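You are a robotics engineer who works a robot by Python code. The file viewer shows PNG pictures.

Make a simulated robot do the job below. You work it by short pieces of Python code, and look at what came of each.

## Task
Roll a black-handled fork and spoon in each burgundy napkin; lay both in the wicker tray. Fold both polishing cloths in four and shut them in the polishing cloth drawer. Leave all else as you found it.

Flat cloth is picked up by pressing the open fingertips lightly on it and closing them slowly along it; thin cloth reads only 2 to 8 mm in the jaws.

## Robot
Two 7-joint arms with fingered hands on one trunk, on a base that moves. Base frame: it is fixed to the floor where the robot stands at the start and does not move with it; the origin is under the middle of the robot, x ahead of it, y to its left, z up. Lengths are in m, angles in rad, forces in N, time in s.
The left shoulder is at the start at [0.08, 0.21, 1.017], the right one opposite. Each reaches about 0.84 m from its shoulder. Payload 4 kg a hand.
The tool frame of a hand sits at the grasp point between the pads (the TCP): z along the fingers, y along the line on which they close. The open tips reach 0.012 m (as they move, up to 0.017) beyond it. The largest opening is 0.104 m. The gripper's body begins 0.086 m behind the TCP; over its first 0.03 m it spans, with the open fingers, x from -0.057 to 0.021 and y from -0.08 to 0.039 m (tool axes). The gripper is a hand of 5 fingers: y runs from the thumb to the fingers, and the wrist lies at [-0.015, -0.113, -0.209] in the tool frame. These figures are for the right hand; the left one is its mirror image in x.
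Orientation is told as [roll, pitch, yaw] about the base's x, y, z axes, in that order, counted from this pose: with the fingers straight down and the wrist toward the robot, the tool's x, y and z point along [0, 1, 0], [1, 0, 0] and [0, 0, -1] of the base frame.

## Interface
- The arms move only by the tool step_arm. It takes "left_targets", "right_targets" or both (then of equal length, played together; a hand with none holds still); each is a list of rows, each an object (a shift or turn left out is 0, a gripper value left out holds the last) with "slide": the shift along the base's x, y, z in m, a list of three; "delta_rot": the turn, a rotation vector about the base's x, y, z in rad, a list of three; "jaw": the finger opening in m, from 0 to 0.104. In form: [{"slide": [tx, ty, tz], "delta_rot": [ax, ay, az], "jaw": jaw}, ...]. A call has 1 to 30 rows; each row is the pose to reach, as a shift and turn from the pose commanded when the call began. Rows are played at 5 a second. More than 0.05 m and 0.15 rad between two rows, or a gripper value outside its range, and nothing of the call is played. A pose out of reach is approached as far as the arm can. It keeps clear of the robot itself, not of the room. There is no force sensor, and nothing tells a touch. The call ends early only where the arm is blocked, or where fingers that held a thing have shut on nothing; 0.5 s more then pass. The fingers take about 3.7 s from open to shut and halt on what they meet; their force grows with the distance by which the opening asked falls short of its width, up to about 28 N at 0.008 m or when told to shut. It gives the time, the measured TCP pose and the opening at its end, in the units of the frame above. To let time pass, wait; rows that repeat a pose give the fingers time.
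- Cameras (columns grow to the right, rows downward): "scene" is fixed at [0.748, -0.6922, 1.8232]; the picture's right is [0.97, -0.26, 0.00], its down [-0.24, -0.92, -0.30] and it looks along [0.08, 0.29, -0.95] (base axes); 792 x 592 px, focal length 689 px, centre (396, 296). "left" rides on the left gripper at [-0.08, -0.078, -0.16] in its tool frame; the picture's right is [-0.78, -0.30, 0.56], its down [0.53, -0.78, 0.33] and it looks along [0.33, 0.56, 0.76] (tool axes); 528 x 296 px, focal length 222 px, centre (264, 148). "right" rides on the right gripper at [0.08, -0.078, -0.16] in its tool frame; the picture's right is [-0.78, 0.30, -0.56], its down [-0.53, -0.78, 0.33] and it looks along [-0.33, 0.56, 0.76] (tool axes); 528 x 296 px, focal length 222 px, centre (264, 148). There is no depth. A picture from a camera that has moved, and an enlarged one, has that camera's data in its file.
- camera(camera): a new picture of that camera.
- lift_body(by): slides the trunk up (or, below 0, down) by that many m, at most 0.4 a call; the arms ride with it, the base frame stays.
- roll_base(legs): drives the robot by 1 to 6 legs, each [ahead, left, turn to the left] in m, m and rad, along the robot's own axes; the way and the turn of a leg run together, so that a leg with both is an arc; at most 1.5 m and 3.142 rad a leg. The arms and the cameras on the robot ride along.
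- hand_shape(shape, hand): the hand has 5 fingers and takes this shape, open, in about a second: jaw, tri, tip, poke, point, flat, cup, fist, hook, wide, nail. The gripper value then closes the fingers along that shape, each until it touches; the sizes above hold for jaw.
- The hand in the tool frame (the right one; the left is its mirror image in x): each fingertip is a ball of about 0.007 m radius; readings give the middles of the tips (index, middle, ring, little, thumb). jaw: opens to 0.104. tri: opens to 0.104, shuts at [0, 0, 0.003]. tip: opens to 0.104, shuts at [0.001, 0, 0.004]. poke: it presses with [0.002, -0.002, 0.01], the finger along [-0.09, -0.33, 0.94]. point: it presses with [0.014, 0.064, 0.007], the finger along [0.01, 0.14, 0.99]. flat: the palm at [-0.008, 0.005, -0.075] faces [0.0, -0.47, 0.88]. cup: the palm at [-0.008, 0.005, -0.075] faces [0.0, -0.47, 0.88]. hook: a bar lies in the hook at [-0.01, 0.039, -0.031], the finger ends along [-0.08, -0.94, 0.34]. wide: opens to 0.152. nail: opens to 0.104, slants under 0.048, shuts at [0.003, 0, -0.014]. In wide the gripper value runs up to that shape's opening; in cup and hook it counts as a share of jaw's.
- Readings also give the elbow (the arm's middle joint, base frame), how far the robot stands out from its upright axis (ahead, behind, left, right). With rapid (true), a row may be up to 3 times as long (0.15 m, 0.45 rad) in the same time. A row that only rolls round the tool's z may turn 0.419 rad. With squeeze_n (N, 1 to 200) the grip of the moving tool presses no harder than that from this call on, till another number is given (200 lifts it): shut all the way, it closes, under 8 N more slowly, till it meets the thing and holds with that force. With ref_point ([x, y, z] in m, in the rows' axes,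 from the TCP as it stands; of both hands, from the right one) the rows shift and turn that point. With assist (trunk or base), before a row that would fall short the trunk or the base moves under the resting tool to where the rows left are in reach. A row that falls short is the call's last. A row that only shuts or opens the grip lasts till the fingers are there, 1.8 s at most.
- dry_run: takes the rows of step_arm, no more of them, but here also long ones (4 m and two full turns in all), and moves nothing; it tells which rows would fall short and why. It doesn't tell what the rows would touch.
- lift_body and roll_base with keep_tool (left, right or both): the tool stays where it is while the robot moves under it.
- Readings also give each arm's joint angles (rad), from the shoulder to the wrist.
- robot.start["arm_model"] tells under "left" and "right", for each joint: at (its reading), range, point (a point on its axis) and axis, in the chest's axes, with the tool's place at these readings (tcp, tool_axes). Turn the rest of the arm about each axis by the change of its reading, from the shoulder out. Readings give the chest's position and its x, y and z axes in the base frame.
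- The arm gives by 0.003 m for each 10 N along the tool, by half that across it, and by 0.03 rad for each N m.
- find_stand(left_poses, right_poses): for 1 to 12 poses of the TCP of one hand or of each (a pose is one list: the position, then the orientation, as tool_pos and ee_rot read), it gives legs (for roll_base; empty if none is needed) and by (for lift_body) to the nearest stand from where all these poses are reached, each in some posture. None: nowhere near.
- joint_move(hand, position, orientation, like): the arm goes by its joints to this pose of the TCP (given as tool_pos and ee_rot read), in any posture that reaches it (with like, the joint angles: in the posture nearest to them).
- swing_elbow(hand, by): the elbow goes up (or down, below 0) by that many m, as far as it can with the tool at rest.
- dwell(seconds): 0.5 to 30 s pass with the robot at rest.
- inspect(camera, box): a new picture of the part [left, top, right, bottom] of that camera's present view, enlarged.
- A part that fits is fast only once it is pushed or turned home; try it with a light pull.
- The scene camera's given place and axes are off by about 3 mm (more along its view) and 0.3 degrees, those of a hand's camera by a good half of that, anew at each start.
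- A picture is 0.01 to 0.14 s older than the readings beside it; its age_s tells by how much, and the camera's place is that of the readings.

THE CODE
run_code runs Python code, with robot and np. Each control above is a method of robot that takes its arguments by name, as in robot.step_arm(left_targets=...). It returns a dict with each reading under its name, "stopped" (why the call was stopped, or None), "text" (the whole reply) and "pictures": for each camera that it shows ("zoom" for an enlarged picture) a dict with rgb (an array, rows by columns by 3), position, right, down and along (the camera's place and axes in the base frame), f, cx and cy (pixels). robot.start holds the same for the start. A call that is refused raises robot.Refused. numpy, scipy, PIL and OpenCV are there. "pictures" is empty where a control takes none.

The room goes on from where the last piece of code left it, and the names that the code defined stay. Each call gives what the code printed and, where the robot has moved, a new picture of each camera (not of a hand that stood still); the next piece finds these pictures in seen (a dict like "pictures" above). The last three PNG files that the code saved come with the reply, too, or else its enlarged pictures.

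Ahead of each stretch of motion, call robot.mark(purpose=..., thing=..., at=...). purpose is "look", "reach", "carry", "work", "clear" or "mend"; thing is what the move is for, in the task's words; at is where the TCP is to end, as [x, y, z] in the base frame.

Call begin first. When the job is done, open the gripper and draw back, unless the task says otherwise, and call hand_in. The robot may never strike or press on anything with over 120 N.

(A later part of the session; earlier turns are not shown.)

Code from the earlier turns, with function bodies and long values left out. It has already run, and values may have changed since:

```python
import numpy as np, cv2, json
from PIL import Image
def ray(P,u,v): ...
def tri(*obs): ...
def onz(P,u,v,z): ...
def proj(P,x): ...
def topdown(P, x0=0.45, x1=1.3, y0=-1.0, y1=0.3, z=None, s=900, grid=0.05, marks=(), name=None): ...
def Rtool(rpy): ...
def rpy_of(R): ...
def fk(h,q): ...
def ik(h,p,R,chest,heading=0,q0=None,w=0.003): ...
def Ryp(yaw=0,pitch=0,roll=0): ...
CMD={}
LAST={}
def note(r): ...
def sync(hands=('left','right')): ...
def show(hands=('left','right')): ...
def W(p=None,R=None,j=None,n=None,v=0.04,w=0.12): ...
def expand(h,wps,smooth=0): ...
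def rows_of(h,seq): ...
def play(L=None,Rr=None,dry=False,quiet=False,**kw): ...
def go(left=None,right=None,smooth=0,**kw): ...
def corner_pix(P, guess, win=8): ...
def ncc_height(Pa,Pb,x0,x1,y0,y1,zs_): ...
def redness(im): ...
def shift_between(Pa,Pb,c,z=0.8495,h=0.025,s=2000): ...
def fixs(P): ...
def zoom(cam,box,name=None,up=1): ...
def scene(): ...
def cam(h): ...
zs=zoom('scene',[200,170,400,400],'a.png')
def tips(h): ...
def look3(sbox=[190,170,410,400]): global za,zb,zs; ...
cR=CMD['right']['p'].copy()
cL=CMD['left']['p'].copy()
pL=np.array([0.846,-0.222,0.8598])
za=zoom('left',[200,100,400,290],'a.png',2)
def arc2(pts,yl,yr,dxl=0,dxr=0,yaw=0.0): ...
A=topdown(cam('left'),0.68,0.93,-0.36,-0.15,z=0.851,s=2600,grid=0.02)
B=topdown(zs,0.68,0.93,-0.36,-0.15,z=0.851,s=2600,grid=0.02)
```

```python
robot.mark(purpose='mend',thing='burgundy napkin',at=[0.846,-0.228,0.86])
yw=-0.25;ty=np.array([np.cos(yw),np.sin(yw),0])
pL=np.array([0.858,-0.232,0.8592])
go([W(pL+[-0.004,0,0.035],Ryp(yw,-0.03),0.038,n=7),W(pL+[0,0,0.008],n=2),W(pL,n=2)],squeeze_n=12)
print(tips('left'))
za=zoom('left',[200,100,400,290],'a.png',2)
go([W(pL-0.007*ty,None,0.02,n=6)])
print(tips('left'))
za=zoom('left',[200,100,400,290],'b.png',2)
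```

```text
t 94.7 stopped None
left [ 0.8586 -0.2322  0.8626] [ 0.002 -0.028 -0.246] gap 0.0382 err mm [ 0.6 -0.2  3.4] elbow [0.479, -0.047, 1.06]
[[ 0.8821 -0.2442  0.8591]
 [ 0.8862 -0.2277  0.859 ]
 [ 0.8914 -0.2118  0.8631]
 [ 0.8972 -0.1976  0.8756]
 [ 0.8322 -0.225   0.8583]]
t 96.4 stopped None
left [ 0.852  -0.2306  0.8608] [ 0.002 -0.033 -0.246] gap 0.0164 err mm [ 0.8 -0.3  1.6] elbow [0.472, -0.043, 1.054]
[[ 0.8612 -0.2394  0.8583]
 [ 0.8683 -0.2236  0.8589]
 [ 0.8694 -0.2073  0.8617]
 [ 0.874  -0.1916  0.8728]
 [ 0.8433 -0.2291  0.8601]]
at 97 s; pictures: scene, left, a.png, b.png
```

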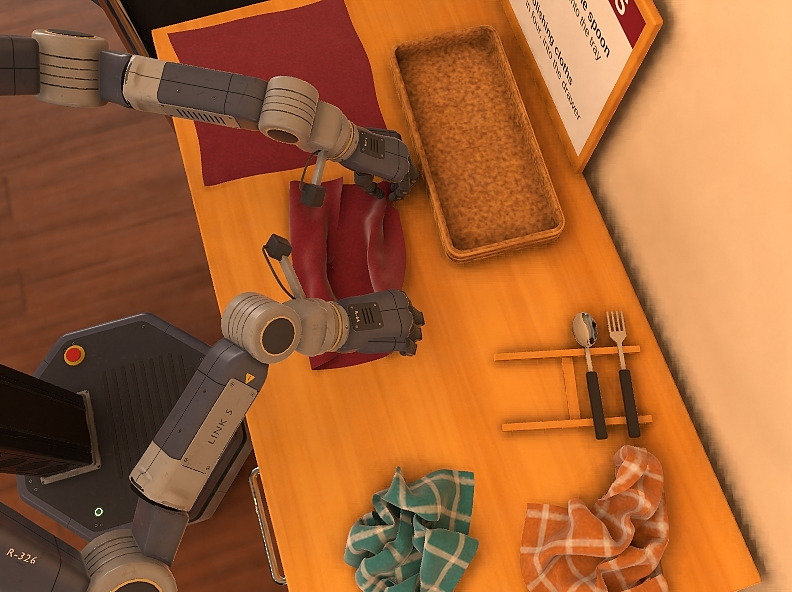

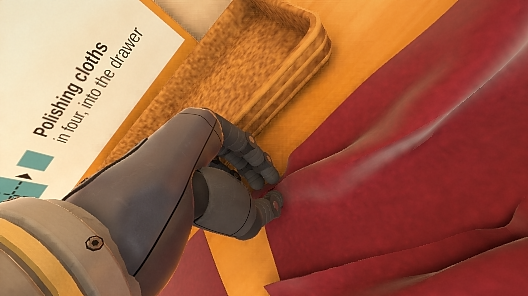

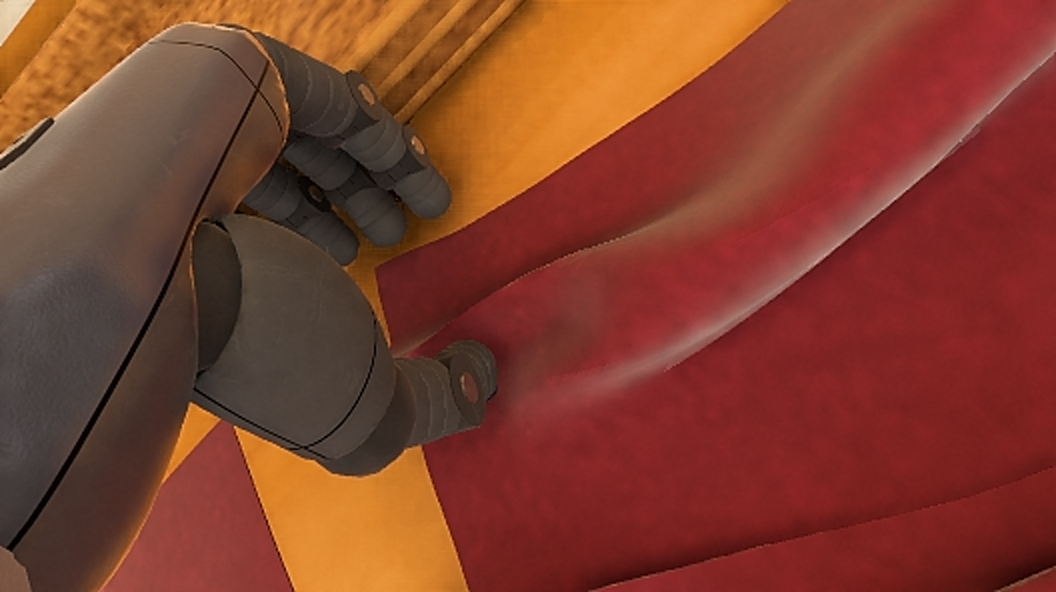

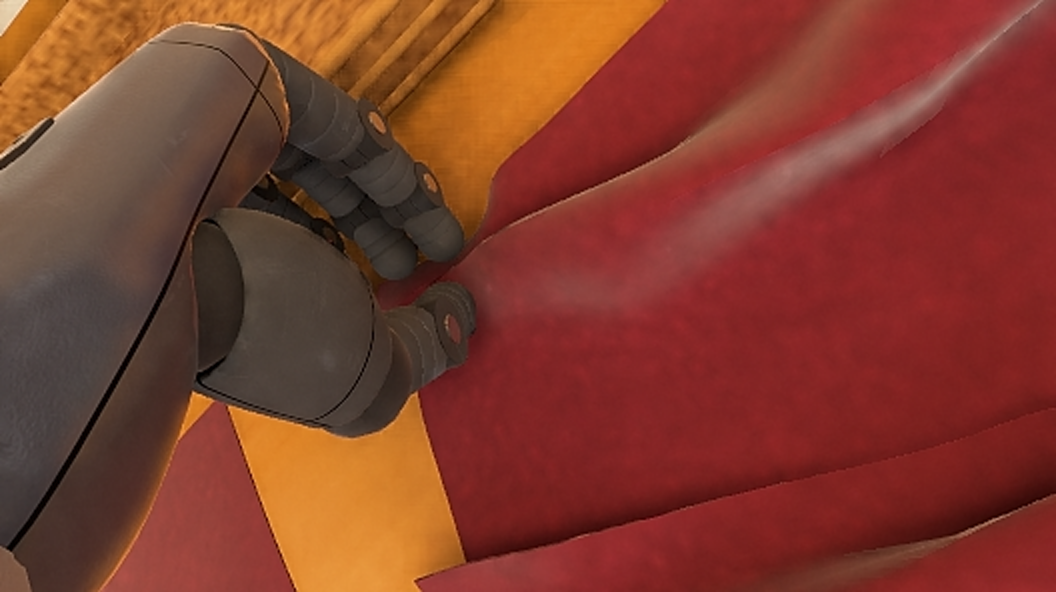

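```python
go([W(pL-0.010*ty,Ryp(yw,-0.02),0.0,n=6),W(n=1)],squeeze_n=12)
print(tips('left'))
za=zoom('left',[200,100,400,290],'a.png',2)
robot.mark(purpose='work',thing='burgundy napkin',at=[0.82,-0.225,0.91])
go([W((0.846,-0.228,0.872),n=2),W((0.835,-0.226,0.895),Ryp(-0.18,-0.1),n=2)])
print(tips('left'))
za=zoom('left',[200,100,400,290],'b.png',2)
```

```text
t 98.3 stopped None
left [ 0.8496 -0.2296  0.8614] [ 0.    -0.026 -0.246] gap 0.0077 err mm [ 1.3 -0.1  2.2] elbow [0.473, -0.04, 1.057]
[[ 0.8572 -0.2383  0.8577]
 [ 0.8627 -0.2216  0.8588]
 [ 0.8633 -0.2056  0.8615]
 [ 0.869  -0.1901  0.8734]
 [ 0.8459 -0.23    0.861 ]]
t 99.6 stopped None
left [ 0.8351 -0.2261  0.8953] [-0.005 -0.101 -0.182] gap 0.0074 err mm [ 0.1 -0.1  0.3] elbow [0.452, -0.028, 1.042]
[[ 0.8435 -0.2344  0.8924]
 [ 0.8458 -0.2164  0.8948]
 [ 0.8447 -0.1996  0.895 ]
 [ 0.8491 -0.1863  0.9075]
 [ 0.8318 -0.2249  0.8941]]
at 100 s; pictures: scene, left, a.png, b.png
```

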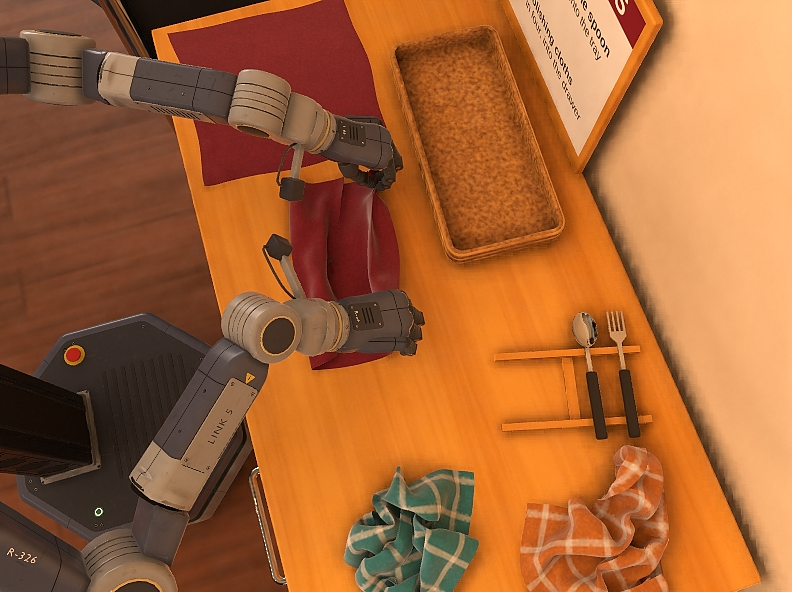

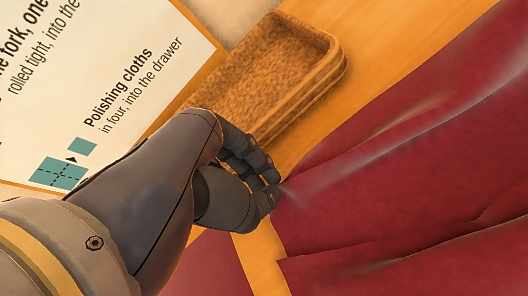

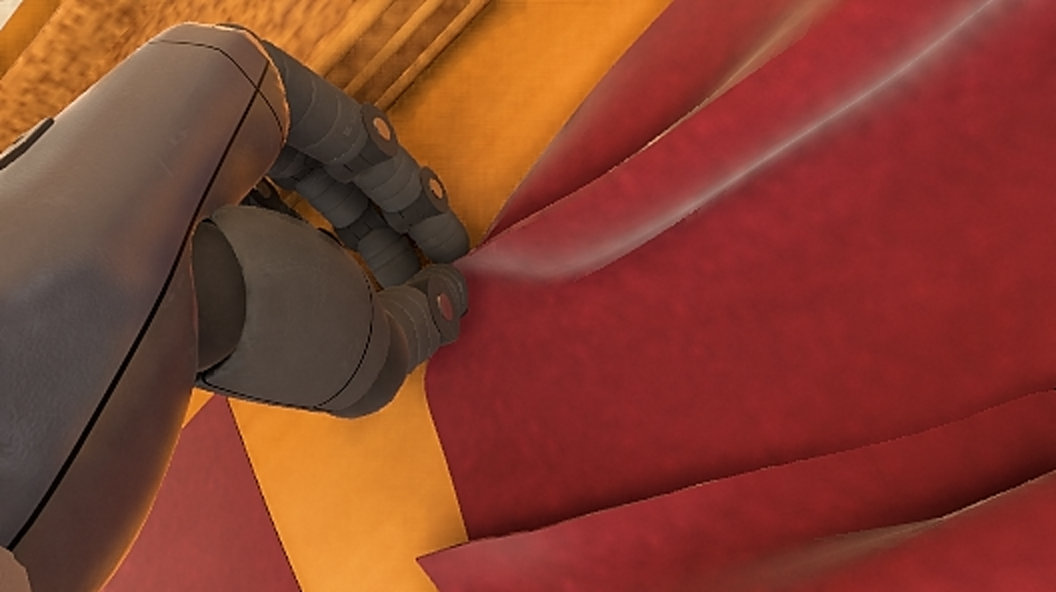

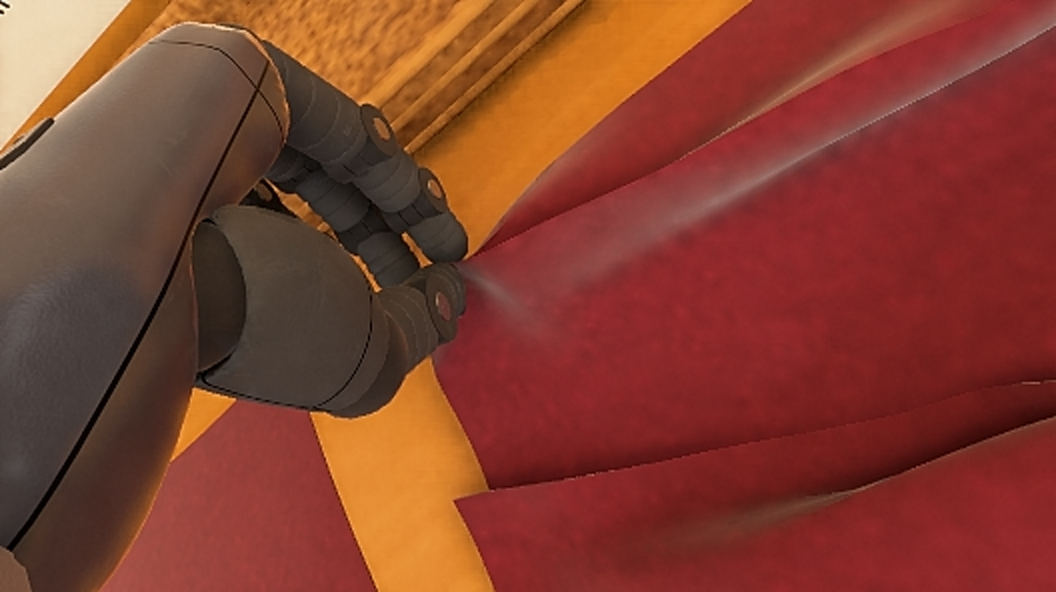

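```python
robot.mark(purpose='work',thing='burgundy napkin',at=[0.66,-0.453,0.885])
Lw=[W((0.81,-0.222,0.922),Ryp(-0.1,-0.18),n=2),W((0.77,-0.218,0.935),Ryp(-0.03,-0.28),n=2),W((0.73,-0.215,0.925),Ryp(0,-0.38),n=2),W((0.70,-0.214,0.905),Ryp(0,-0.45),n=2)]
Rw=[W((0.785,-0.455,0.938),Ryp(0,-0.22),n=2),W((0.745,-0.456,0.95),Ryp(0,-0.3),n=2),W((0.705,-0.456,0.938),Ryp(0,-0.38),n=2),W((0.672,-0.456,0.912),Ryp(0,-0.45),n=2)]
go(Lw,Rw,smooth=1)
look3()
```

```text
t 101.9 stopped None
left [ 0.6993 -0.2158  0.9055] [ 0.005 -0.454 -0.002] gap 0.0074 err mm [-0.7 -1.8  0.5] elbow [0.217, -0.168, 0.963]
right [ 0.6713 -0.456   0.9121] [ 0.002 -0.452  0.002] gap 0.0041 err mm [-0.7  0.   0.1] elbow [0.31, -0.718, 1.012]
at 102 s; pictures: scene, right, left, a.png, b.png, c.png
```

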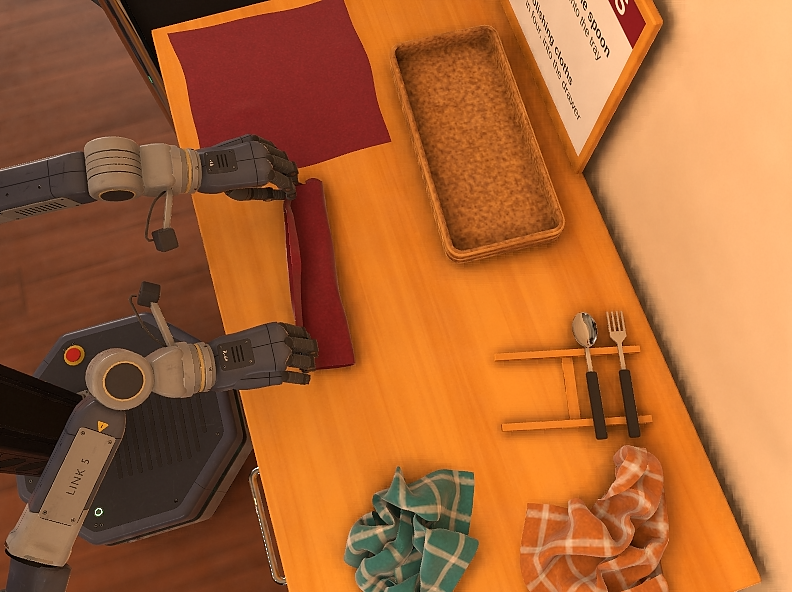

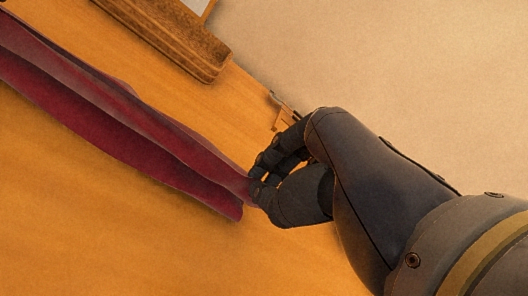

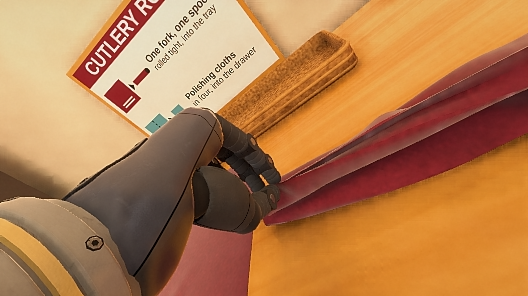

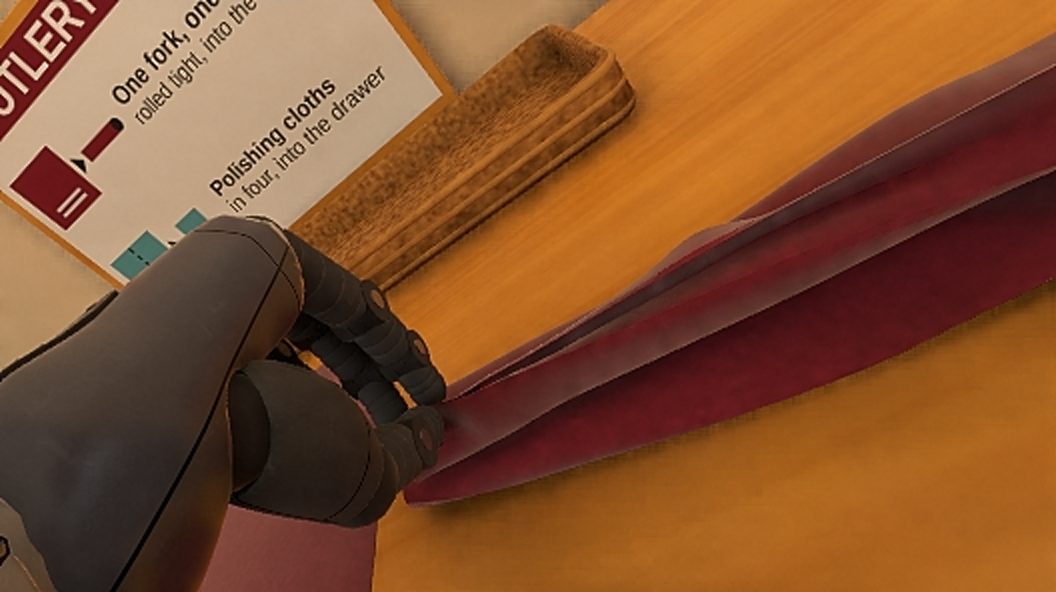

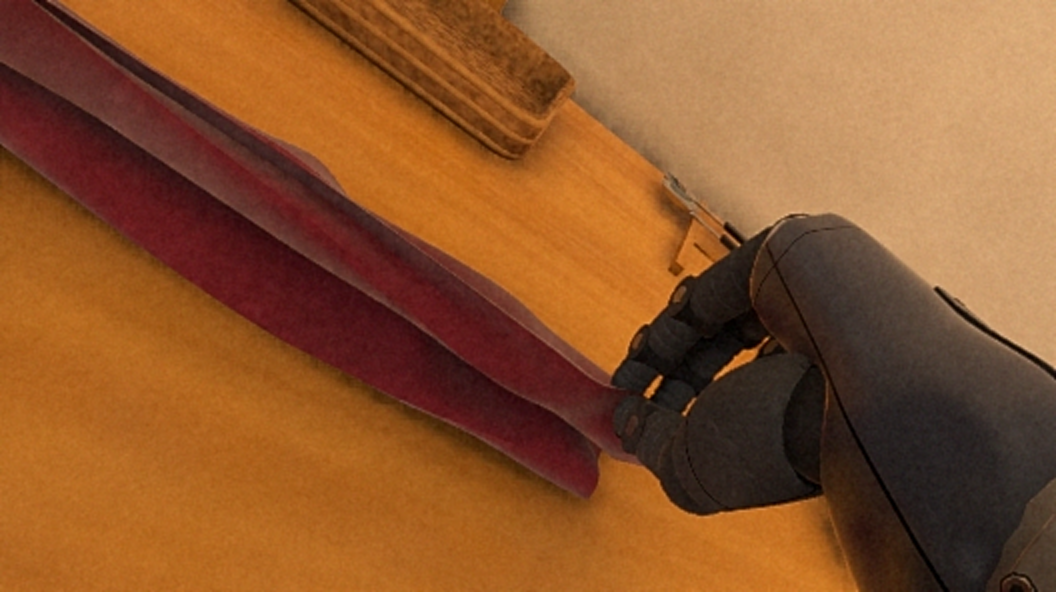

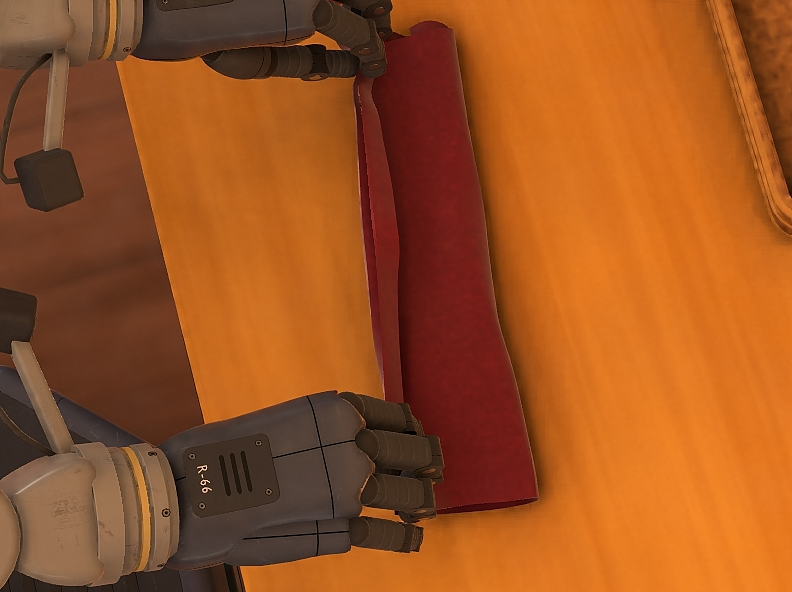

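```python
Lw=[W((0.672,-0.214,0.885),Ryp(0,-0.4),n=2),W((0.65,-0.214,0.874),Ryp(0,-0.3),n=2)]
Rw=[W((0.645,-0.456,0.888),Ryp(0,-0.4),n=2),W((0.622,-0.456,0.874),Ryp(0,-0.3),n=2)]
go(Lw,Rw,dry=True)
go(Lw,Rw)
print(LAST['left_joint angles'],LAST['right_joint angles'])
look3()
topdown(zs,0.58,0.82,-0.52,-0.14,z=0.862,s=2600,grid=0.02,name='c.png');
```

```text
every row is in reach
left fingertips at the last pose, as now bent (base frame): [[0.66, -0.22, 0.874], [0.659, -0.203, 0.875], [0.655, -0.187, 0.875], [0.654, -0.172, 0.888], [0.646, -0.214, 0.873]]
right fingertips at the last pose, as now bent (base frame): [[0.634, -0.45, 0.873], [0.631, -0.467, 0.873], [0.627, -0.483, 0.875], [0.625, -0.499, 0.888], [0.621, -0.456, 0.874]]
t 103.5 stopped None
left [ 0.6494 -0.2153  0.8739] [ 0.002 -0.298 -0.002] gap 0.0074 err mm [-0.6 -1.3 -0.1] elbow [0.184, -0.206, 0.979]
right [ 0.6218 -0.4555  0.8739] [-0.002 -0.3    0.002] gap 0.0041 err mm [-0.2  0.5 -0.1] elbow [0.301, -0.73, 1.02]
[0.894, -0.351, -0.993, 1.918, -0.29, -0.77, -0.007] [1.395, 0.62, -2.279, 2.014, -0.41, -1.138, 1.216]
at 103 s; pictures: scene, right, left, a.png, b.png, c.png
```

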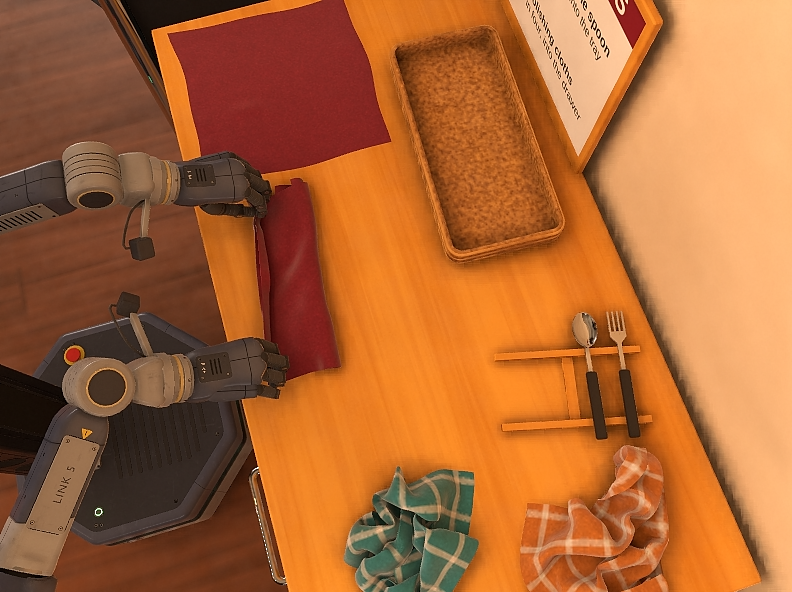

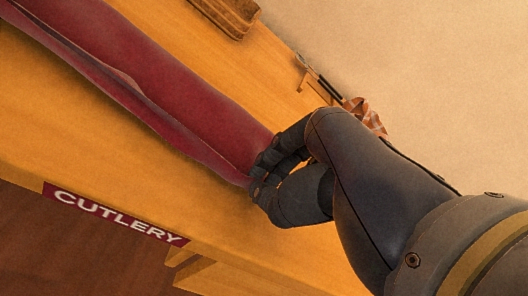

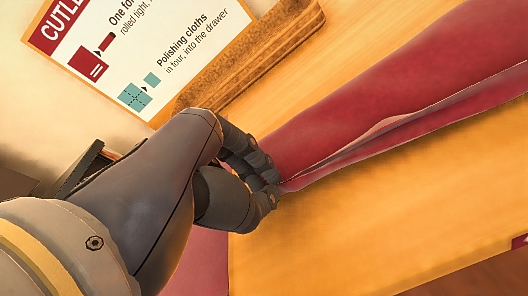

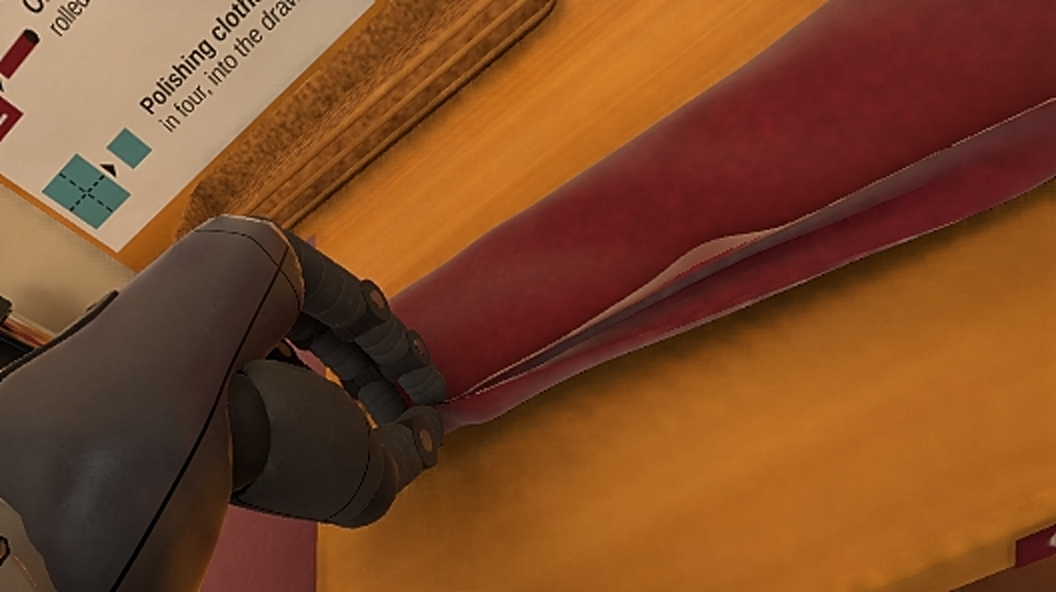

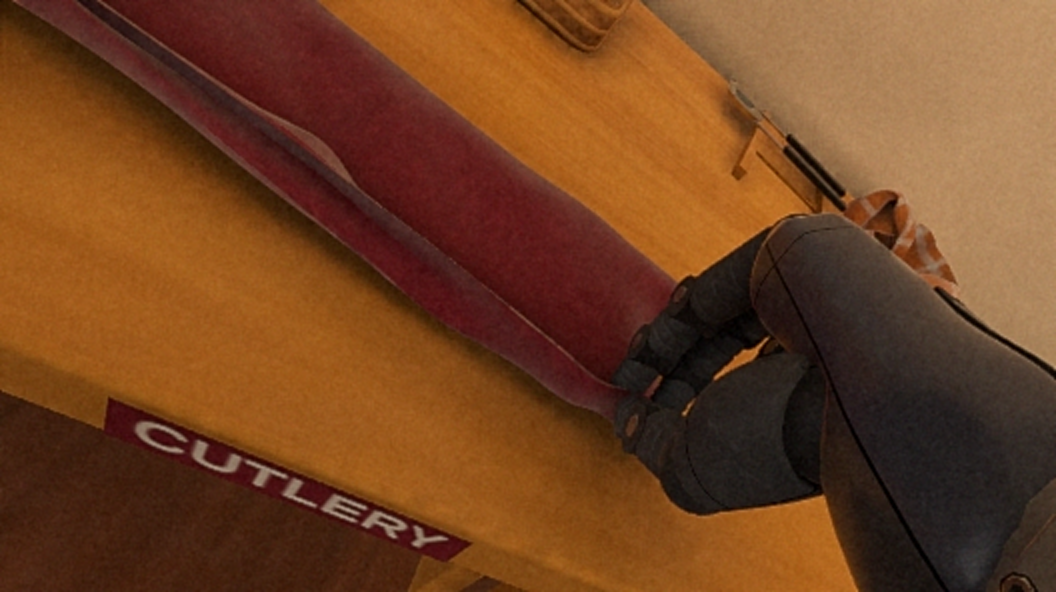

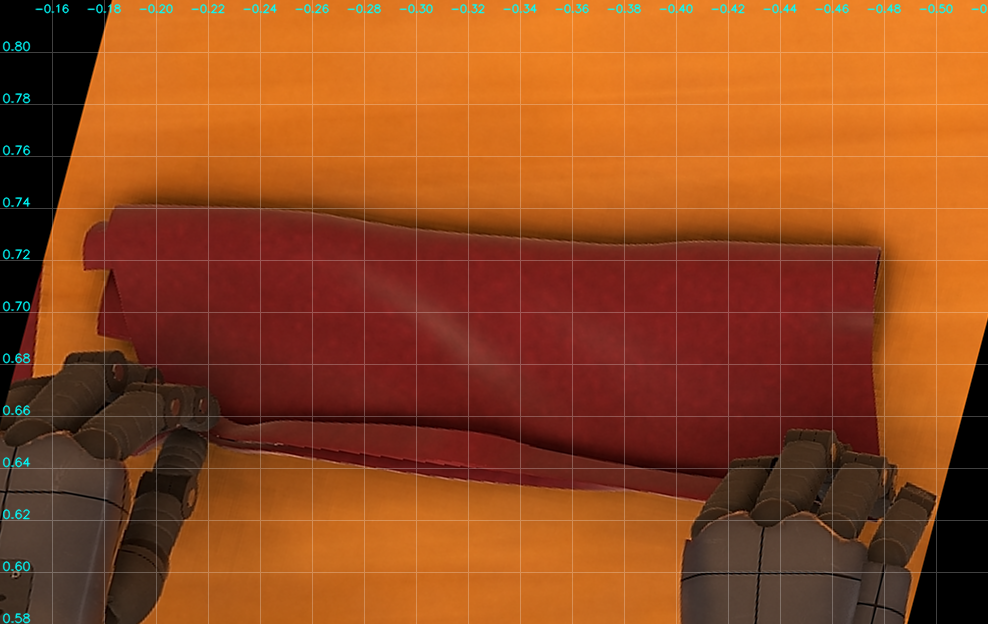

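```python
robot.mark(purpose='clear',thing='burgundy napkin',at=[0.66,-0.40,0.93])
Lw=[W((0.644,-0.214,0.872),Ryp(0,-0.15),0.012,n=2),W((0.638,-0.214,0.876),Ryp(0,-0.1),0.035,n=4),W((0.635,-0.21,0.915),None,0.04,n=2),W((0.70,-0.10,0.95),Ryp(0,0),0.05,n=4)]
Rw=[W((0.618,-0.456,0.872),Ryp(0,-0.15),0.012,n=2),W((0.612,-0.456,0.876),Ryp(0,-0.1),0.035,n=4),W((0.61,-0.456,0.915),None,0.04,n=2),W((0.68,-0.40,0.94),Ryp(-0.04,-0.05),0.062,n=4)]
go(Lw,Rw)
look3()
topdown(zs,0.56,0.80,-0.52,-0.14,z=0.86,s=2600,grid=0.02,name='c.png');
```

```text
t 106.4 stopped None
left [ 0.6993 -0.0996  0.9515] [ 0.     0.    -0.002] gap 0.0488 err mm [-0.7  0.4  1.5] elbow [0.348, 0.013, 1.003]
right [ 0.6802 -0.3999  0.9403] [-0.002 -0.052 -0.04 ] gap 0.0601 err mm [0.2 0.1 0.3] elbow [0.427, -0.651, 1.017]
at 106 s; pictures: scene, right, left, a.png, b.png, c.png
```

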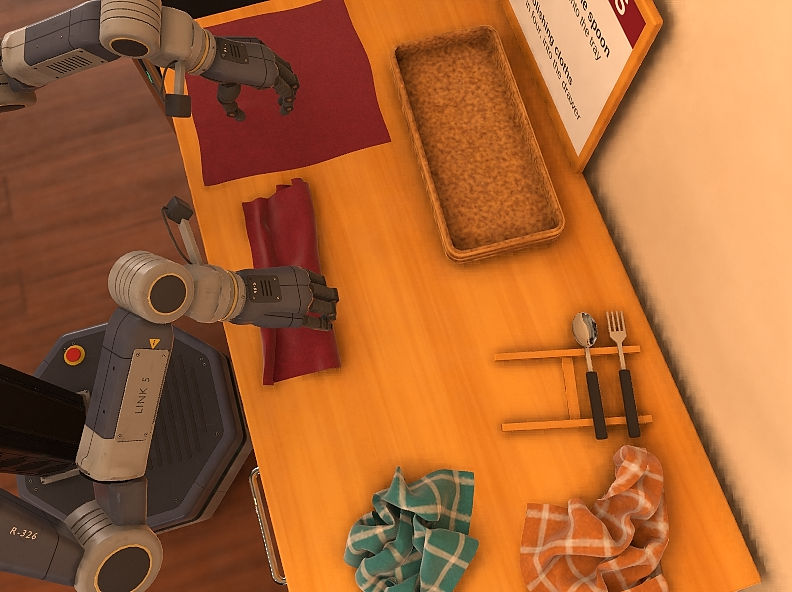

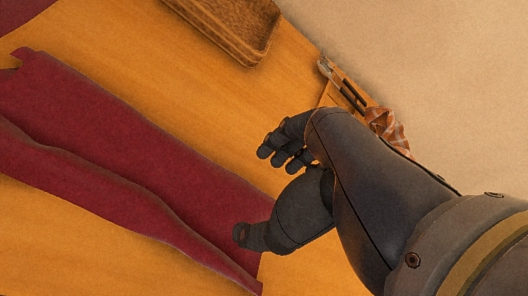

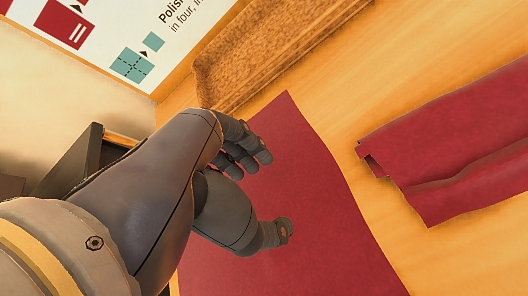

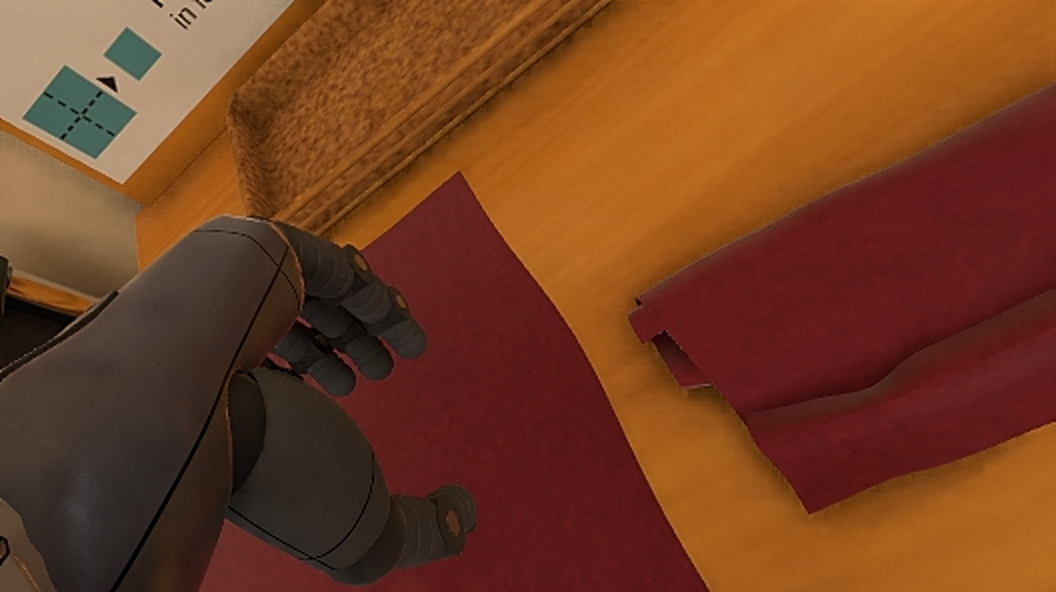

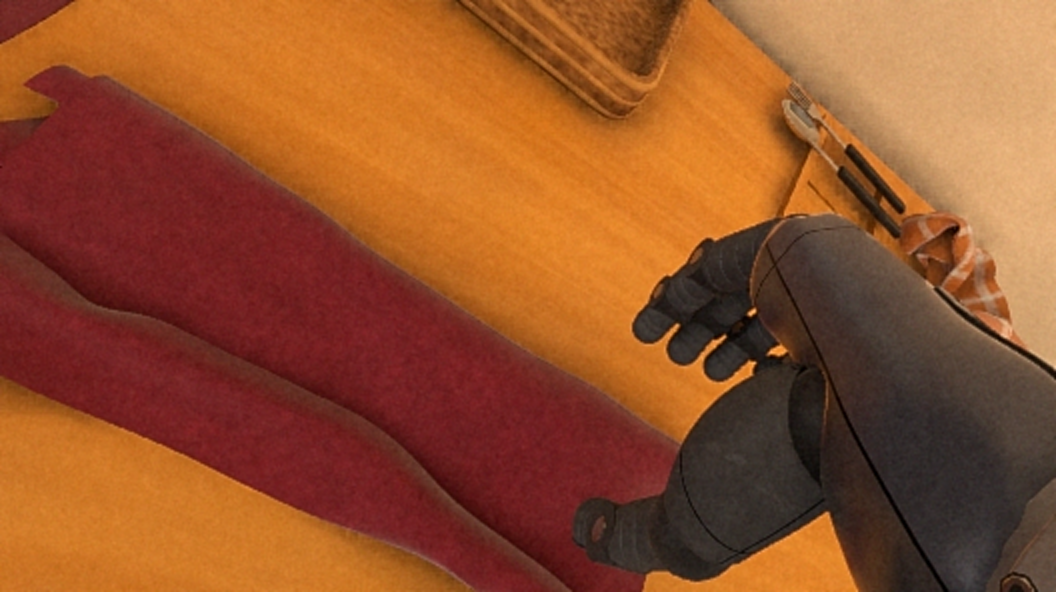

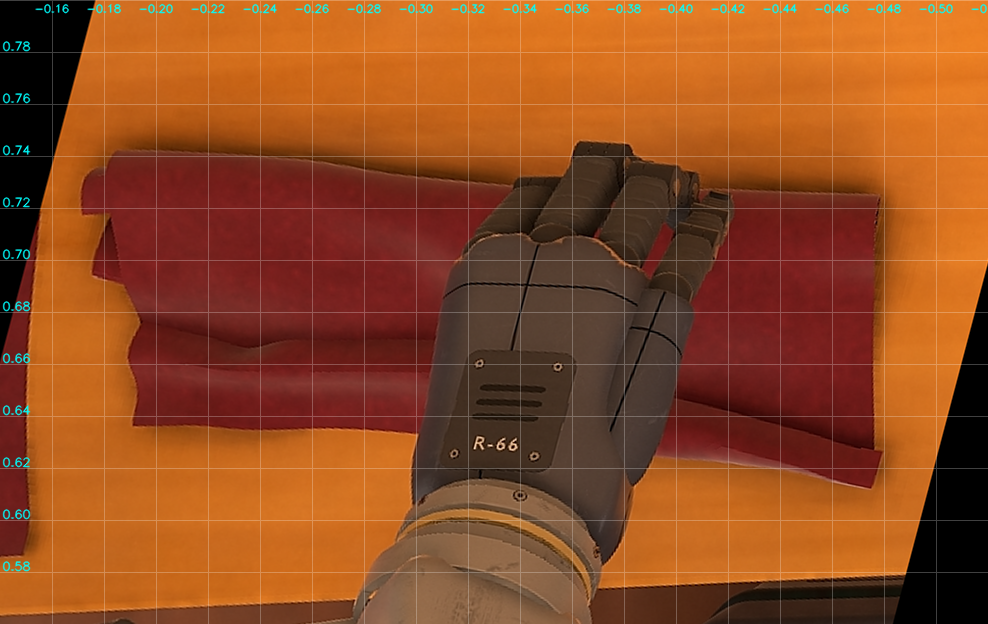

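```python
YB=-0.342
robot.mark(purpose='reach',thing='burgundy napkin with fork and spoon',at=[0.708,YB,0.8645])
go(right=[W((0.708,YB,0.895),Ryp(-0.06,0.0),0.052,n=3),W((0.709,YB,0.8645),n=3),W((0.703,YB,0.864),None,0.028,n=5),W(j=0.0,n=1),W(n=1)],squeeze_n=10)
print(tips('right'))
zb=zoom('right',[0,20,298,260],'a.png',2)
robot.mark(purpose='work',thing='burgundy napkin with fork and spoon',at=[0.70,YB,0.90])
go(right=[W((0.701,YB,0.875),n=2),W((0.695,YB,0.90),n=2)])
zb=zoom('right',[0,20,298,260],'b.png',2);zs=zoom('scene',[190,170,410,400],'c.png')
```

```text
t 109.9 stopped None
right [ 0.703  -0.3414  0.8642] [ 0.    -0.004 -0.058] gap 0.0194 err mm [0.  0.6 0.2] elbow [0.447, -0.611, 1.017]
[[ 0.7208 -0.3365  0.8597]
 [ 0.7185 -0.3528  0.86  ]
 [ 0.7153 -0.3704  0.8637]
 [ 0.7132 -0.3846  0.8769]
 [ 0.6869 -0.3402  0.862 ]]
t 112.3 stopped None
right [ 0.6951 -0.3411  0.9003] [-0.002  0.    -0.058] gap 0.0101 err mm [0.1 0.9 0.3] elbow [0.455, -0.61, 1.022]
at 113 s; pictures: scene, right, a.png, b.png, c.png
```

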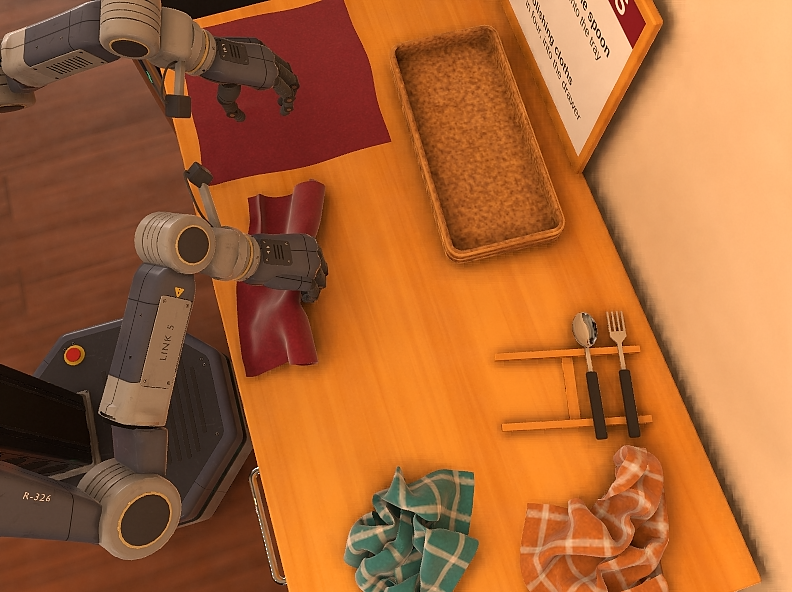

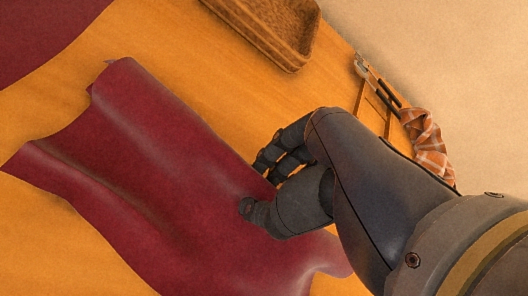

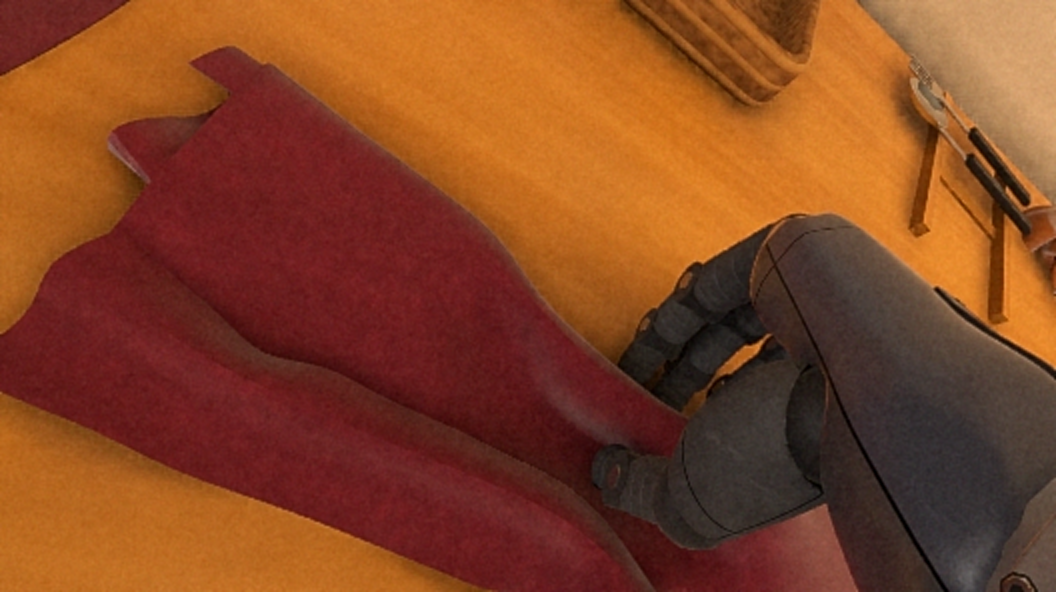

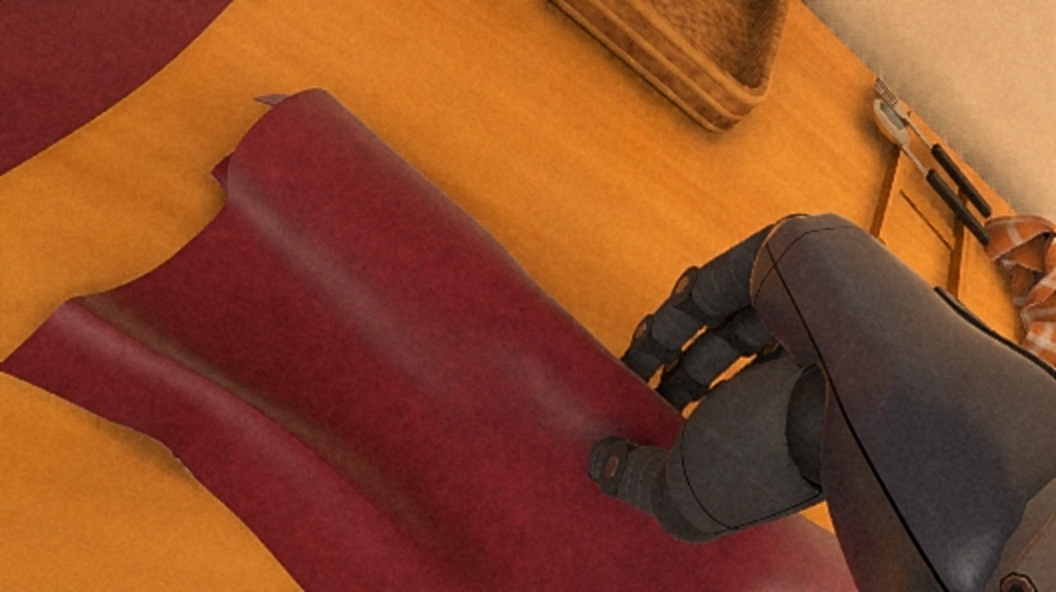

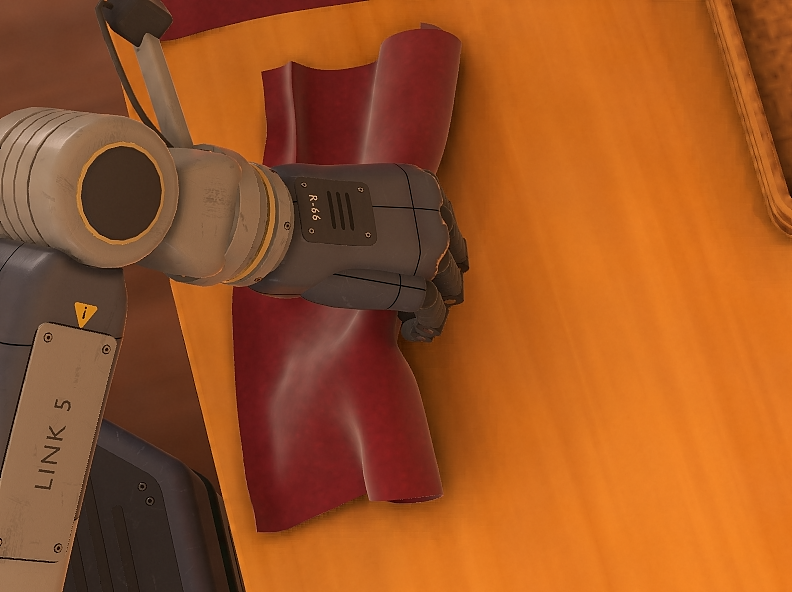

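```python
go(right=[W((0.705,YB,0.925),Ryp(0.02,0.03),n=2),W((0.735,YB,0.955),Ryp(0.12,0.1),n=3),W((0.765,YB,0.965),Ryp(0.16,0.15),n=3)],smooth=1)
print(tips('right'))
look3()
```

```text
t 115.0 stopped None
right [ 0.7654 -0.3407  0.9652] [-0.002  0.148  0.159] gap 0.0077 err mm [0.4 1.3 0.2] elbow [0.521, -0.599, 1.087]
[[ 0.7784 -0.3336  0.959 ]
 [ 0.7747 -0.35    0.9569]
 [ 0.7741 -0.3681  0.9646]
 [ 0.7789 -0.3824  0.9768]
 [ 0.7466 -0.3407  0.9641]]
at 116 s; pictures: scene, right, a.png, b.png, c.png
```

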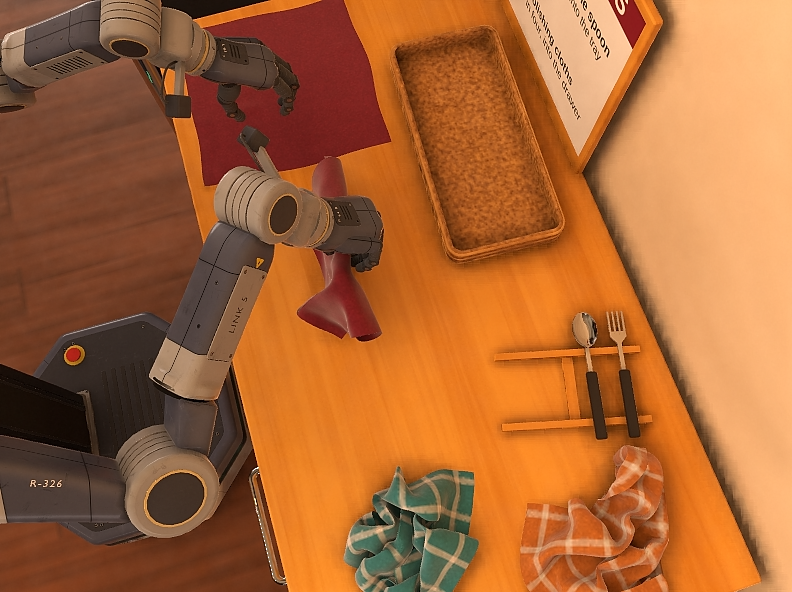

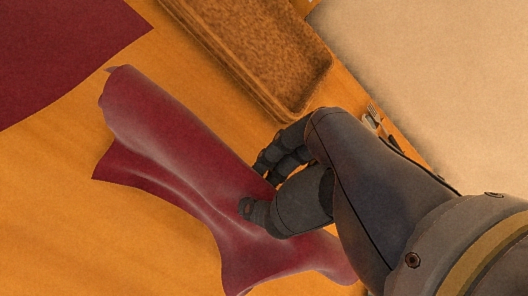

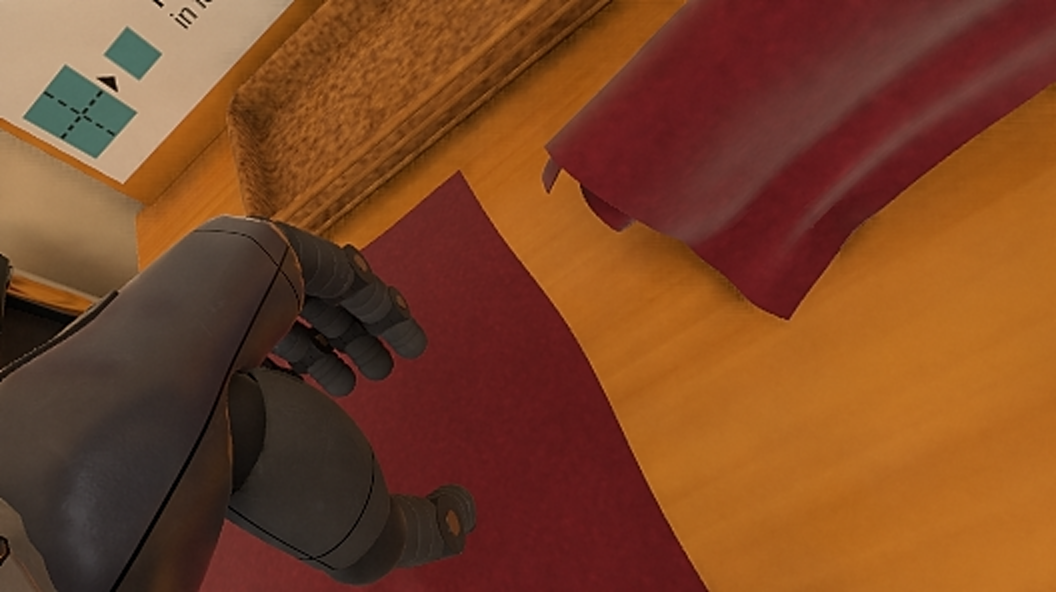

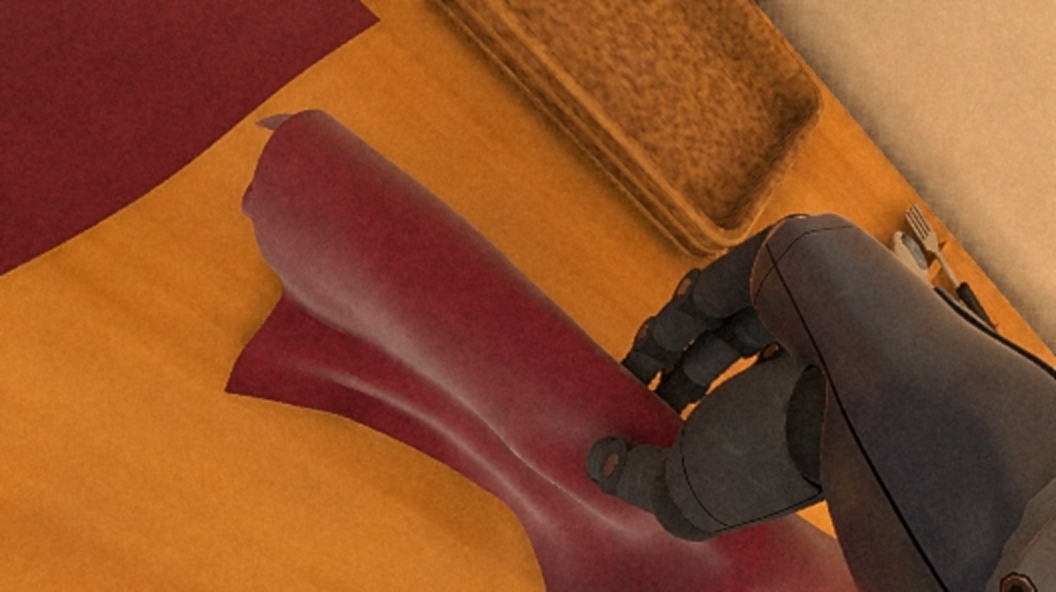

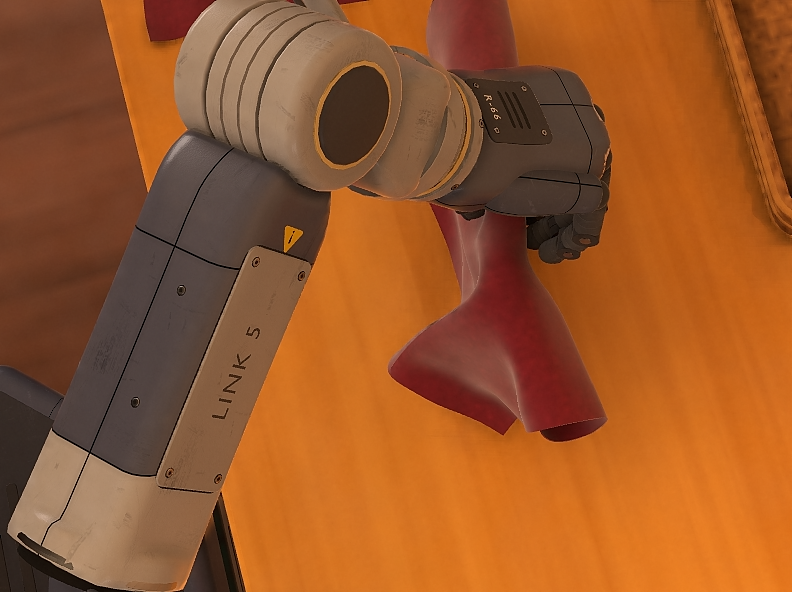

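```python
print('tube left top',tri((zb,322/2,112/2),(za,547/2,148/2)))
print('tail left corner',tri((zb,226/2,392/2),(za,789/2,319/2)))
R_=cam('right');L_=cam('left');S_=scene()
print('flare tip',tri((S_,297,315),(R_,227,294)),'tube right end',tri((S_,381,335),(R_,358,283)))
zd=zoom('scene',[280,270,400,360],'c.png')
ze=zoom('right',[170,190,390,296],'b.png',2)
zf=zoom('left',[380,0,528,150],'a.png',2)
```

```text
tube left top (array([ 0.795 , -0.1864,  0.9163]), [0.0006, 0.0006])
tail left corner (array([ 0.7008, -0.2259,  0.8464]), [0.0007, 0.0007])
flare tip (array([ 0.6838, -0.3993,  0.8986]), [0.0008, 0.0008]) tube right end (array([ 0.7712, -0.4786,  0.9725]), [0.015, 0.015])
at 116 s; pictures: c.png, b.png, a.png
```

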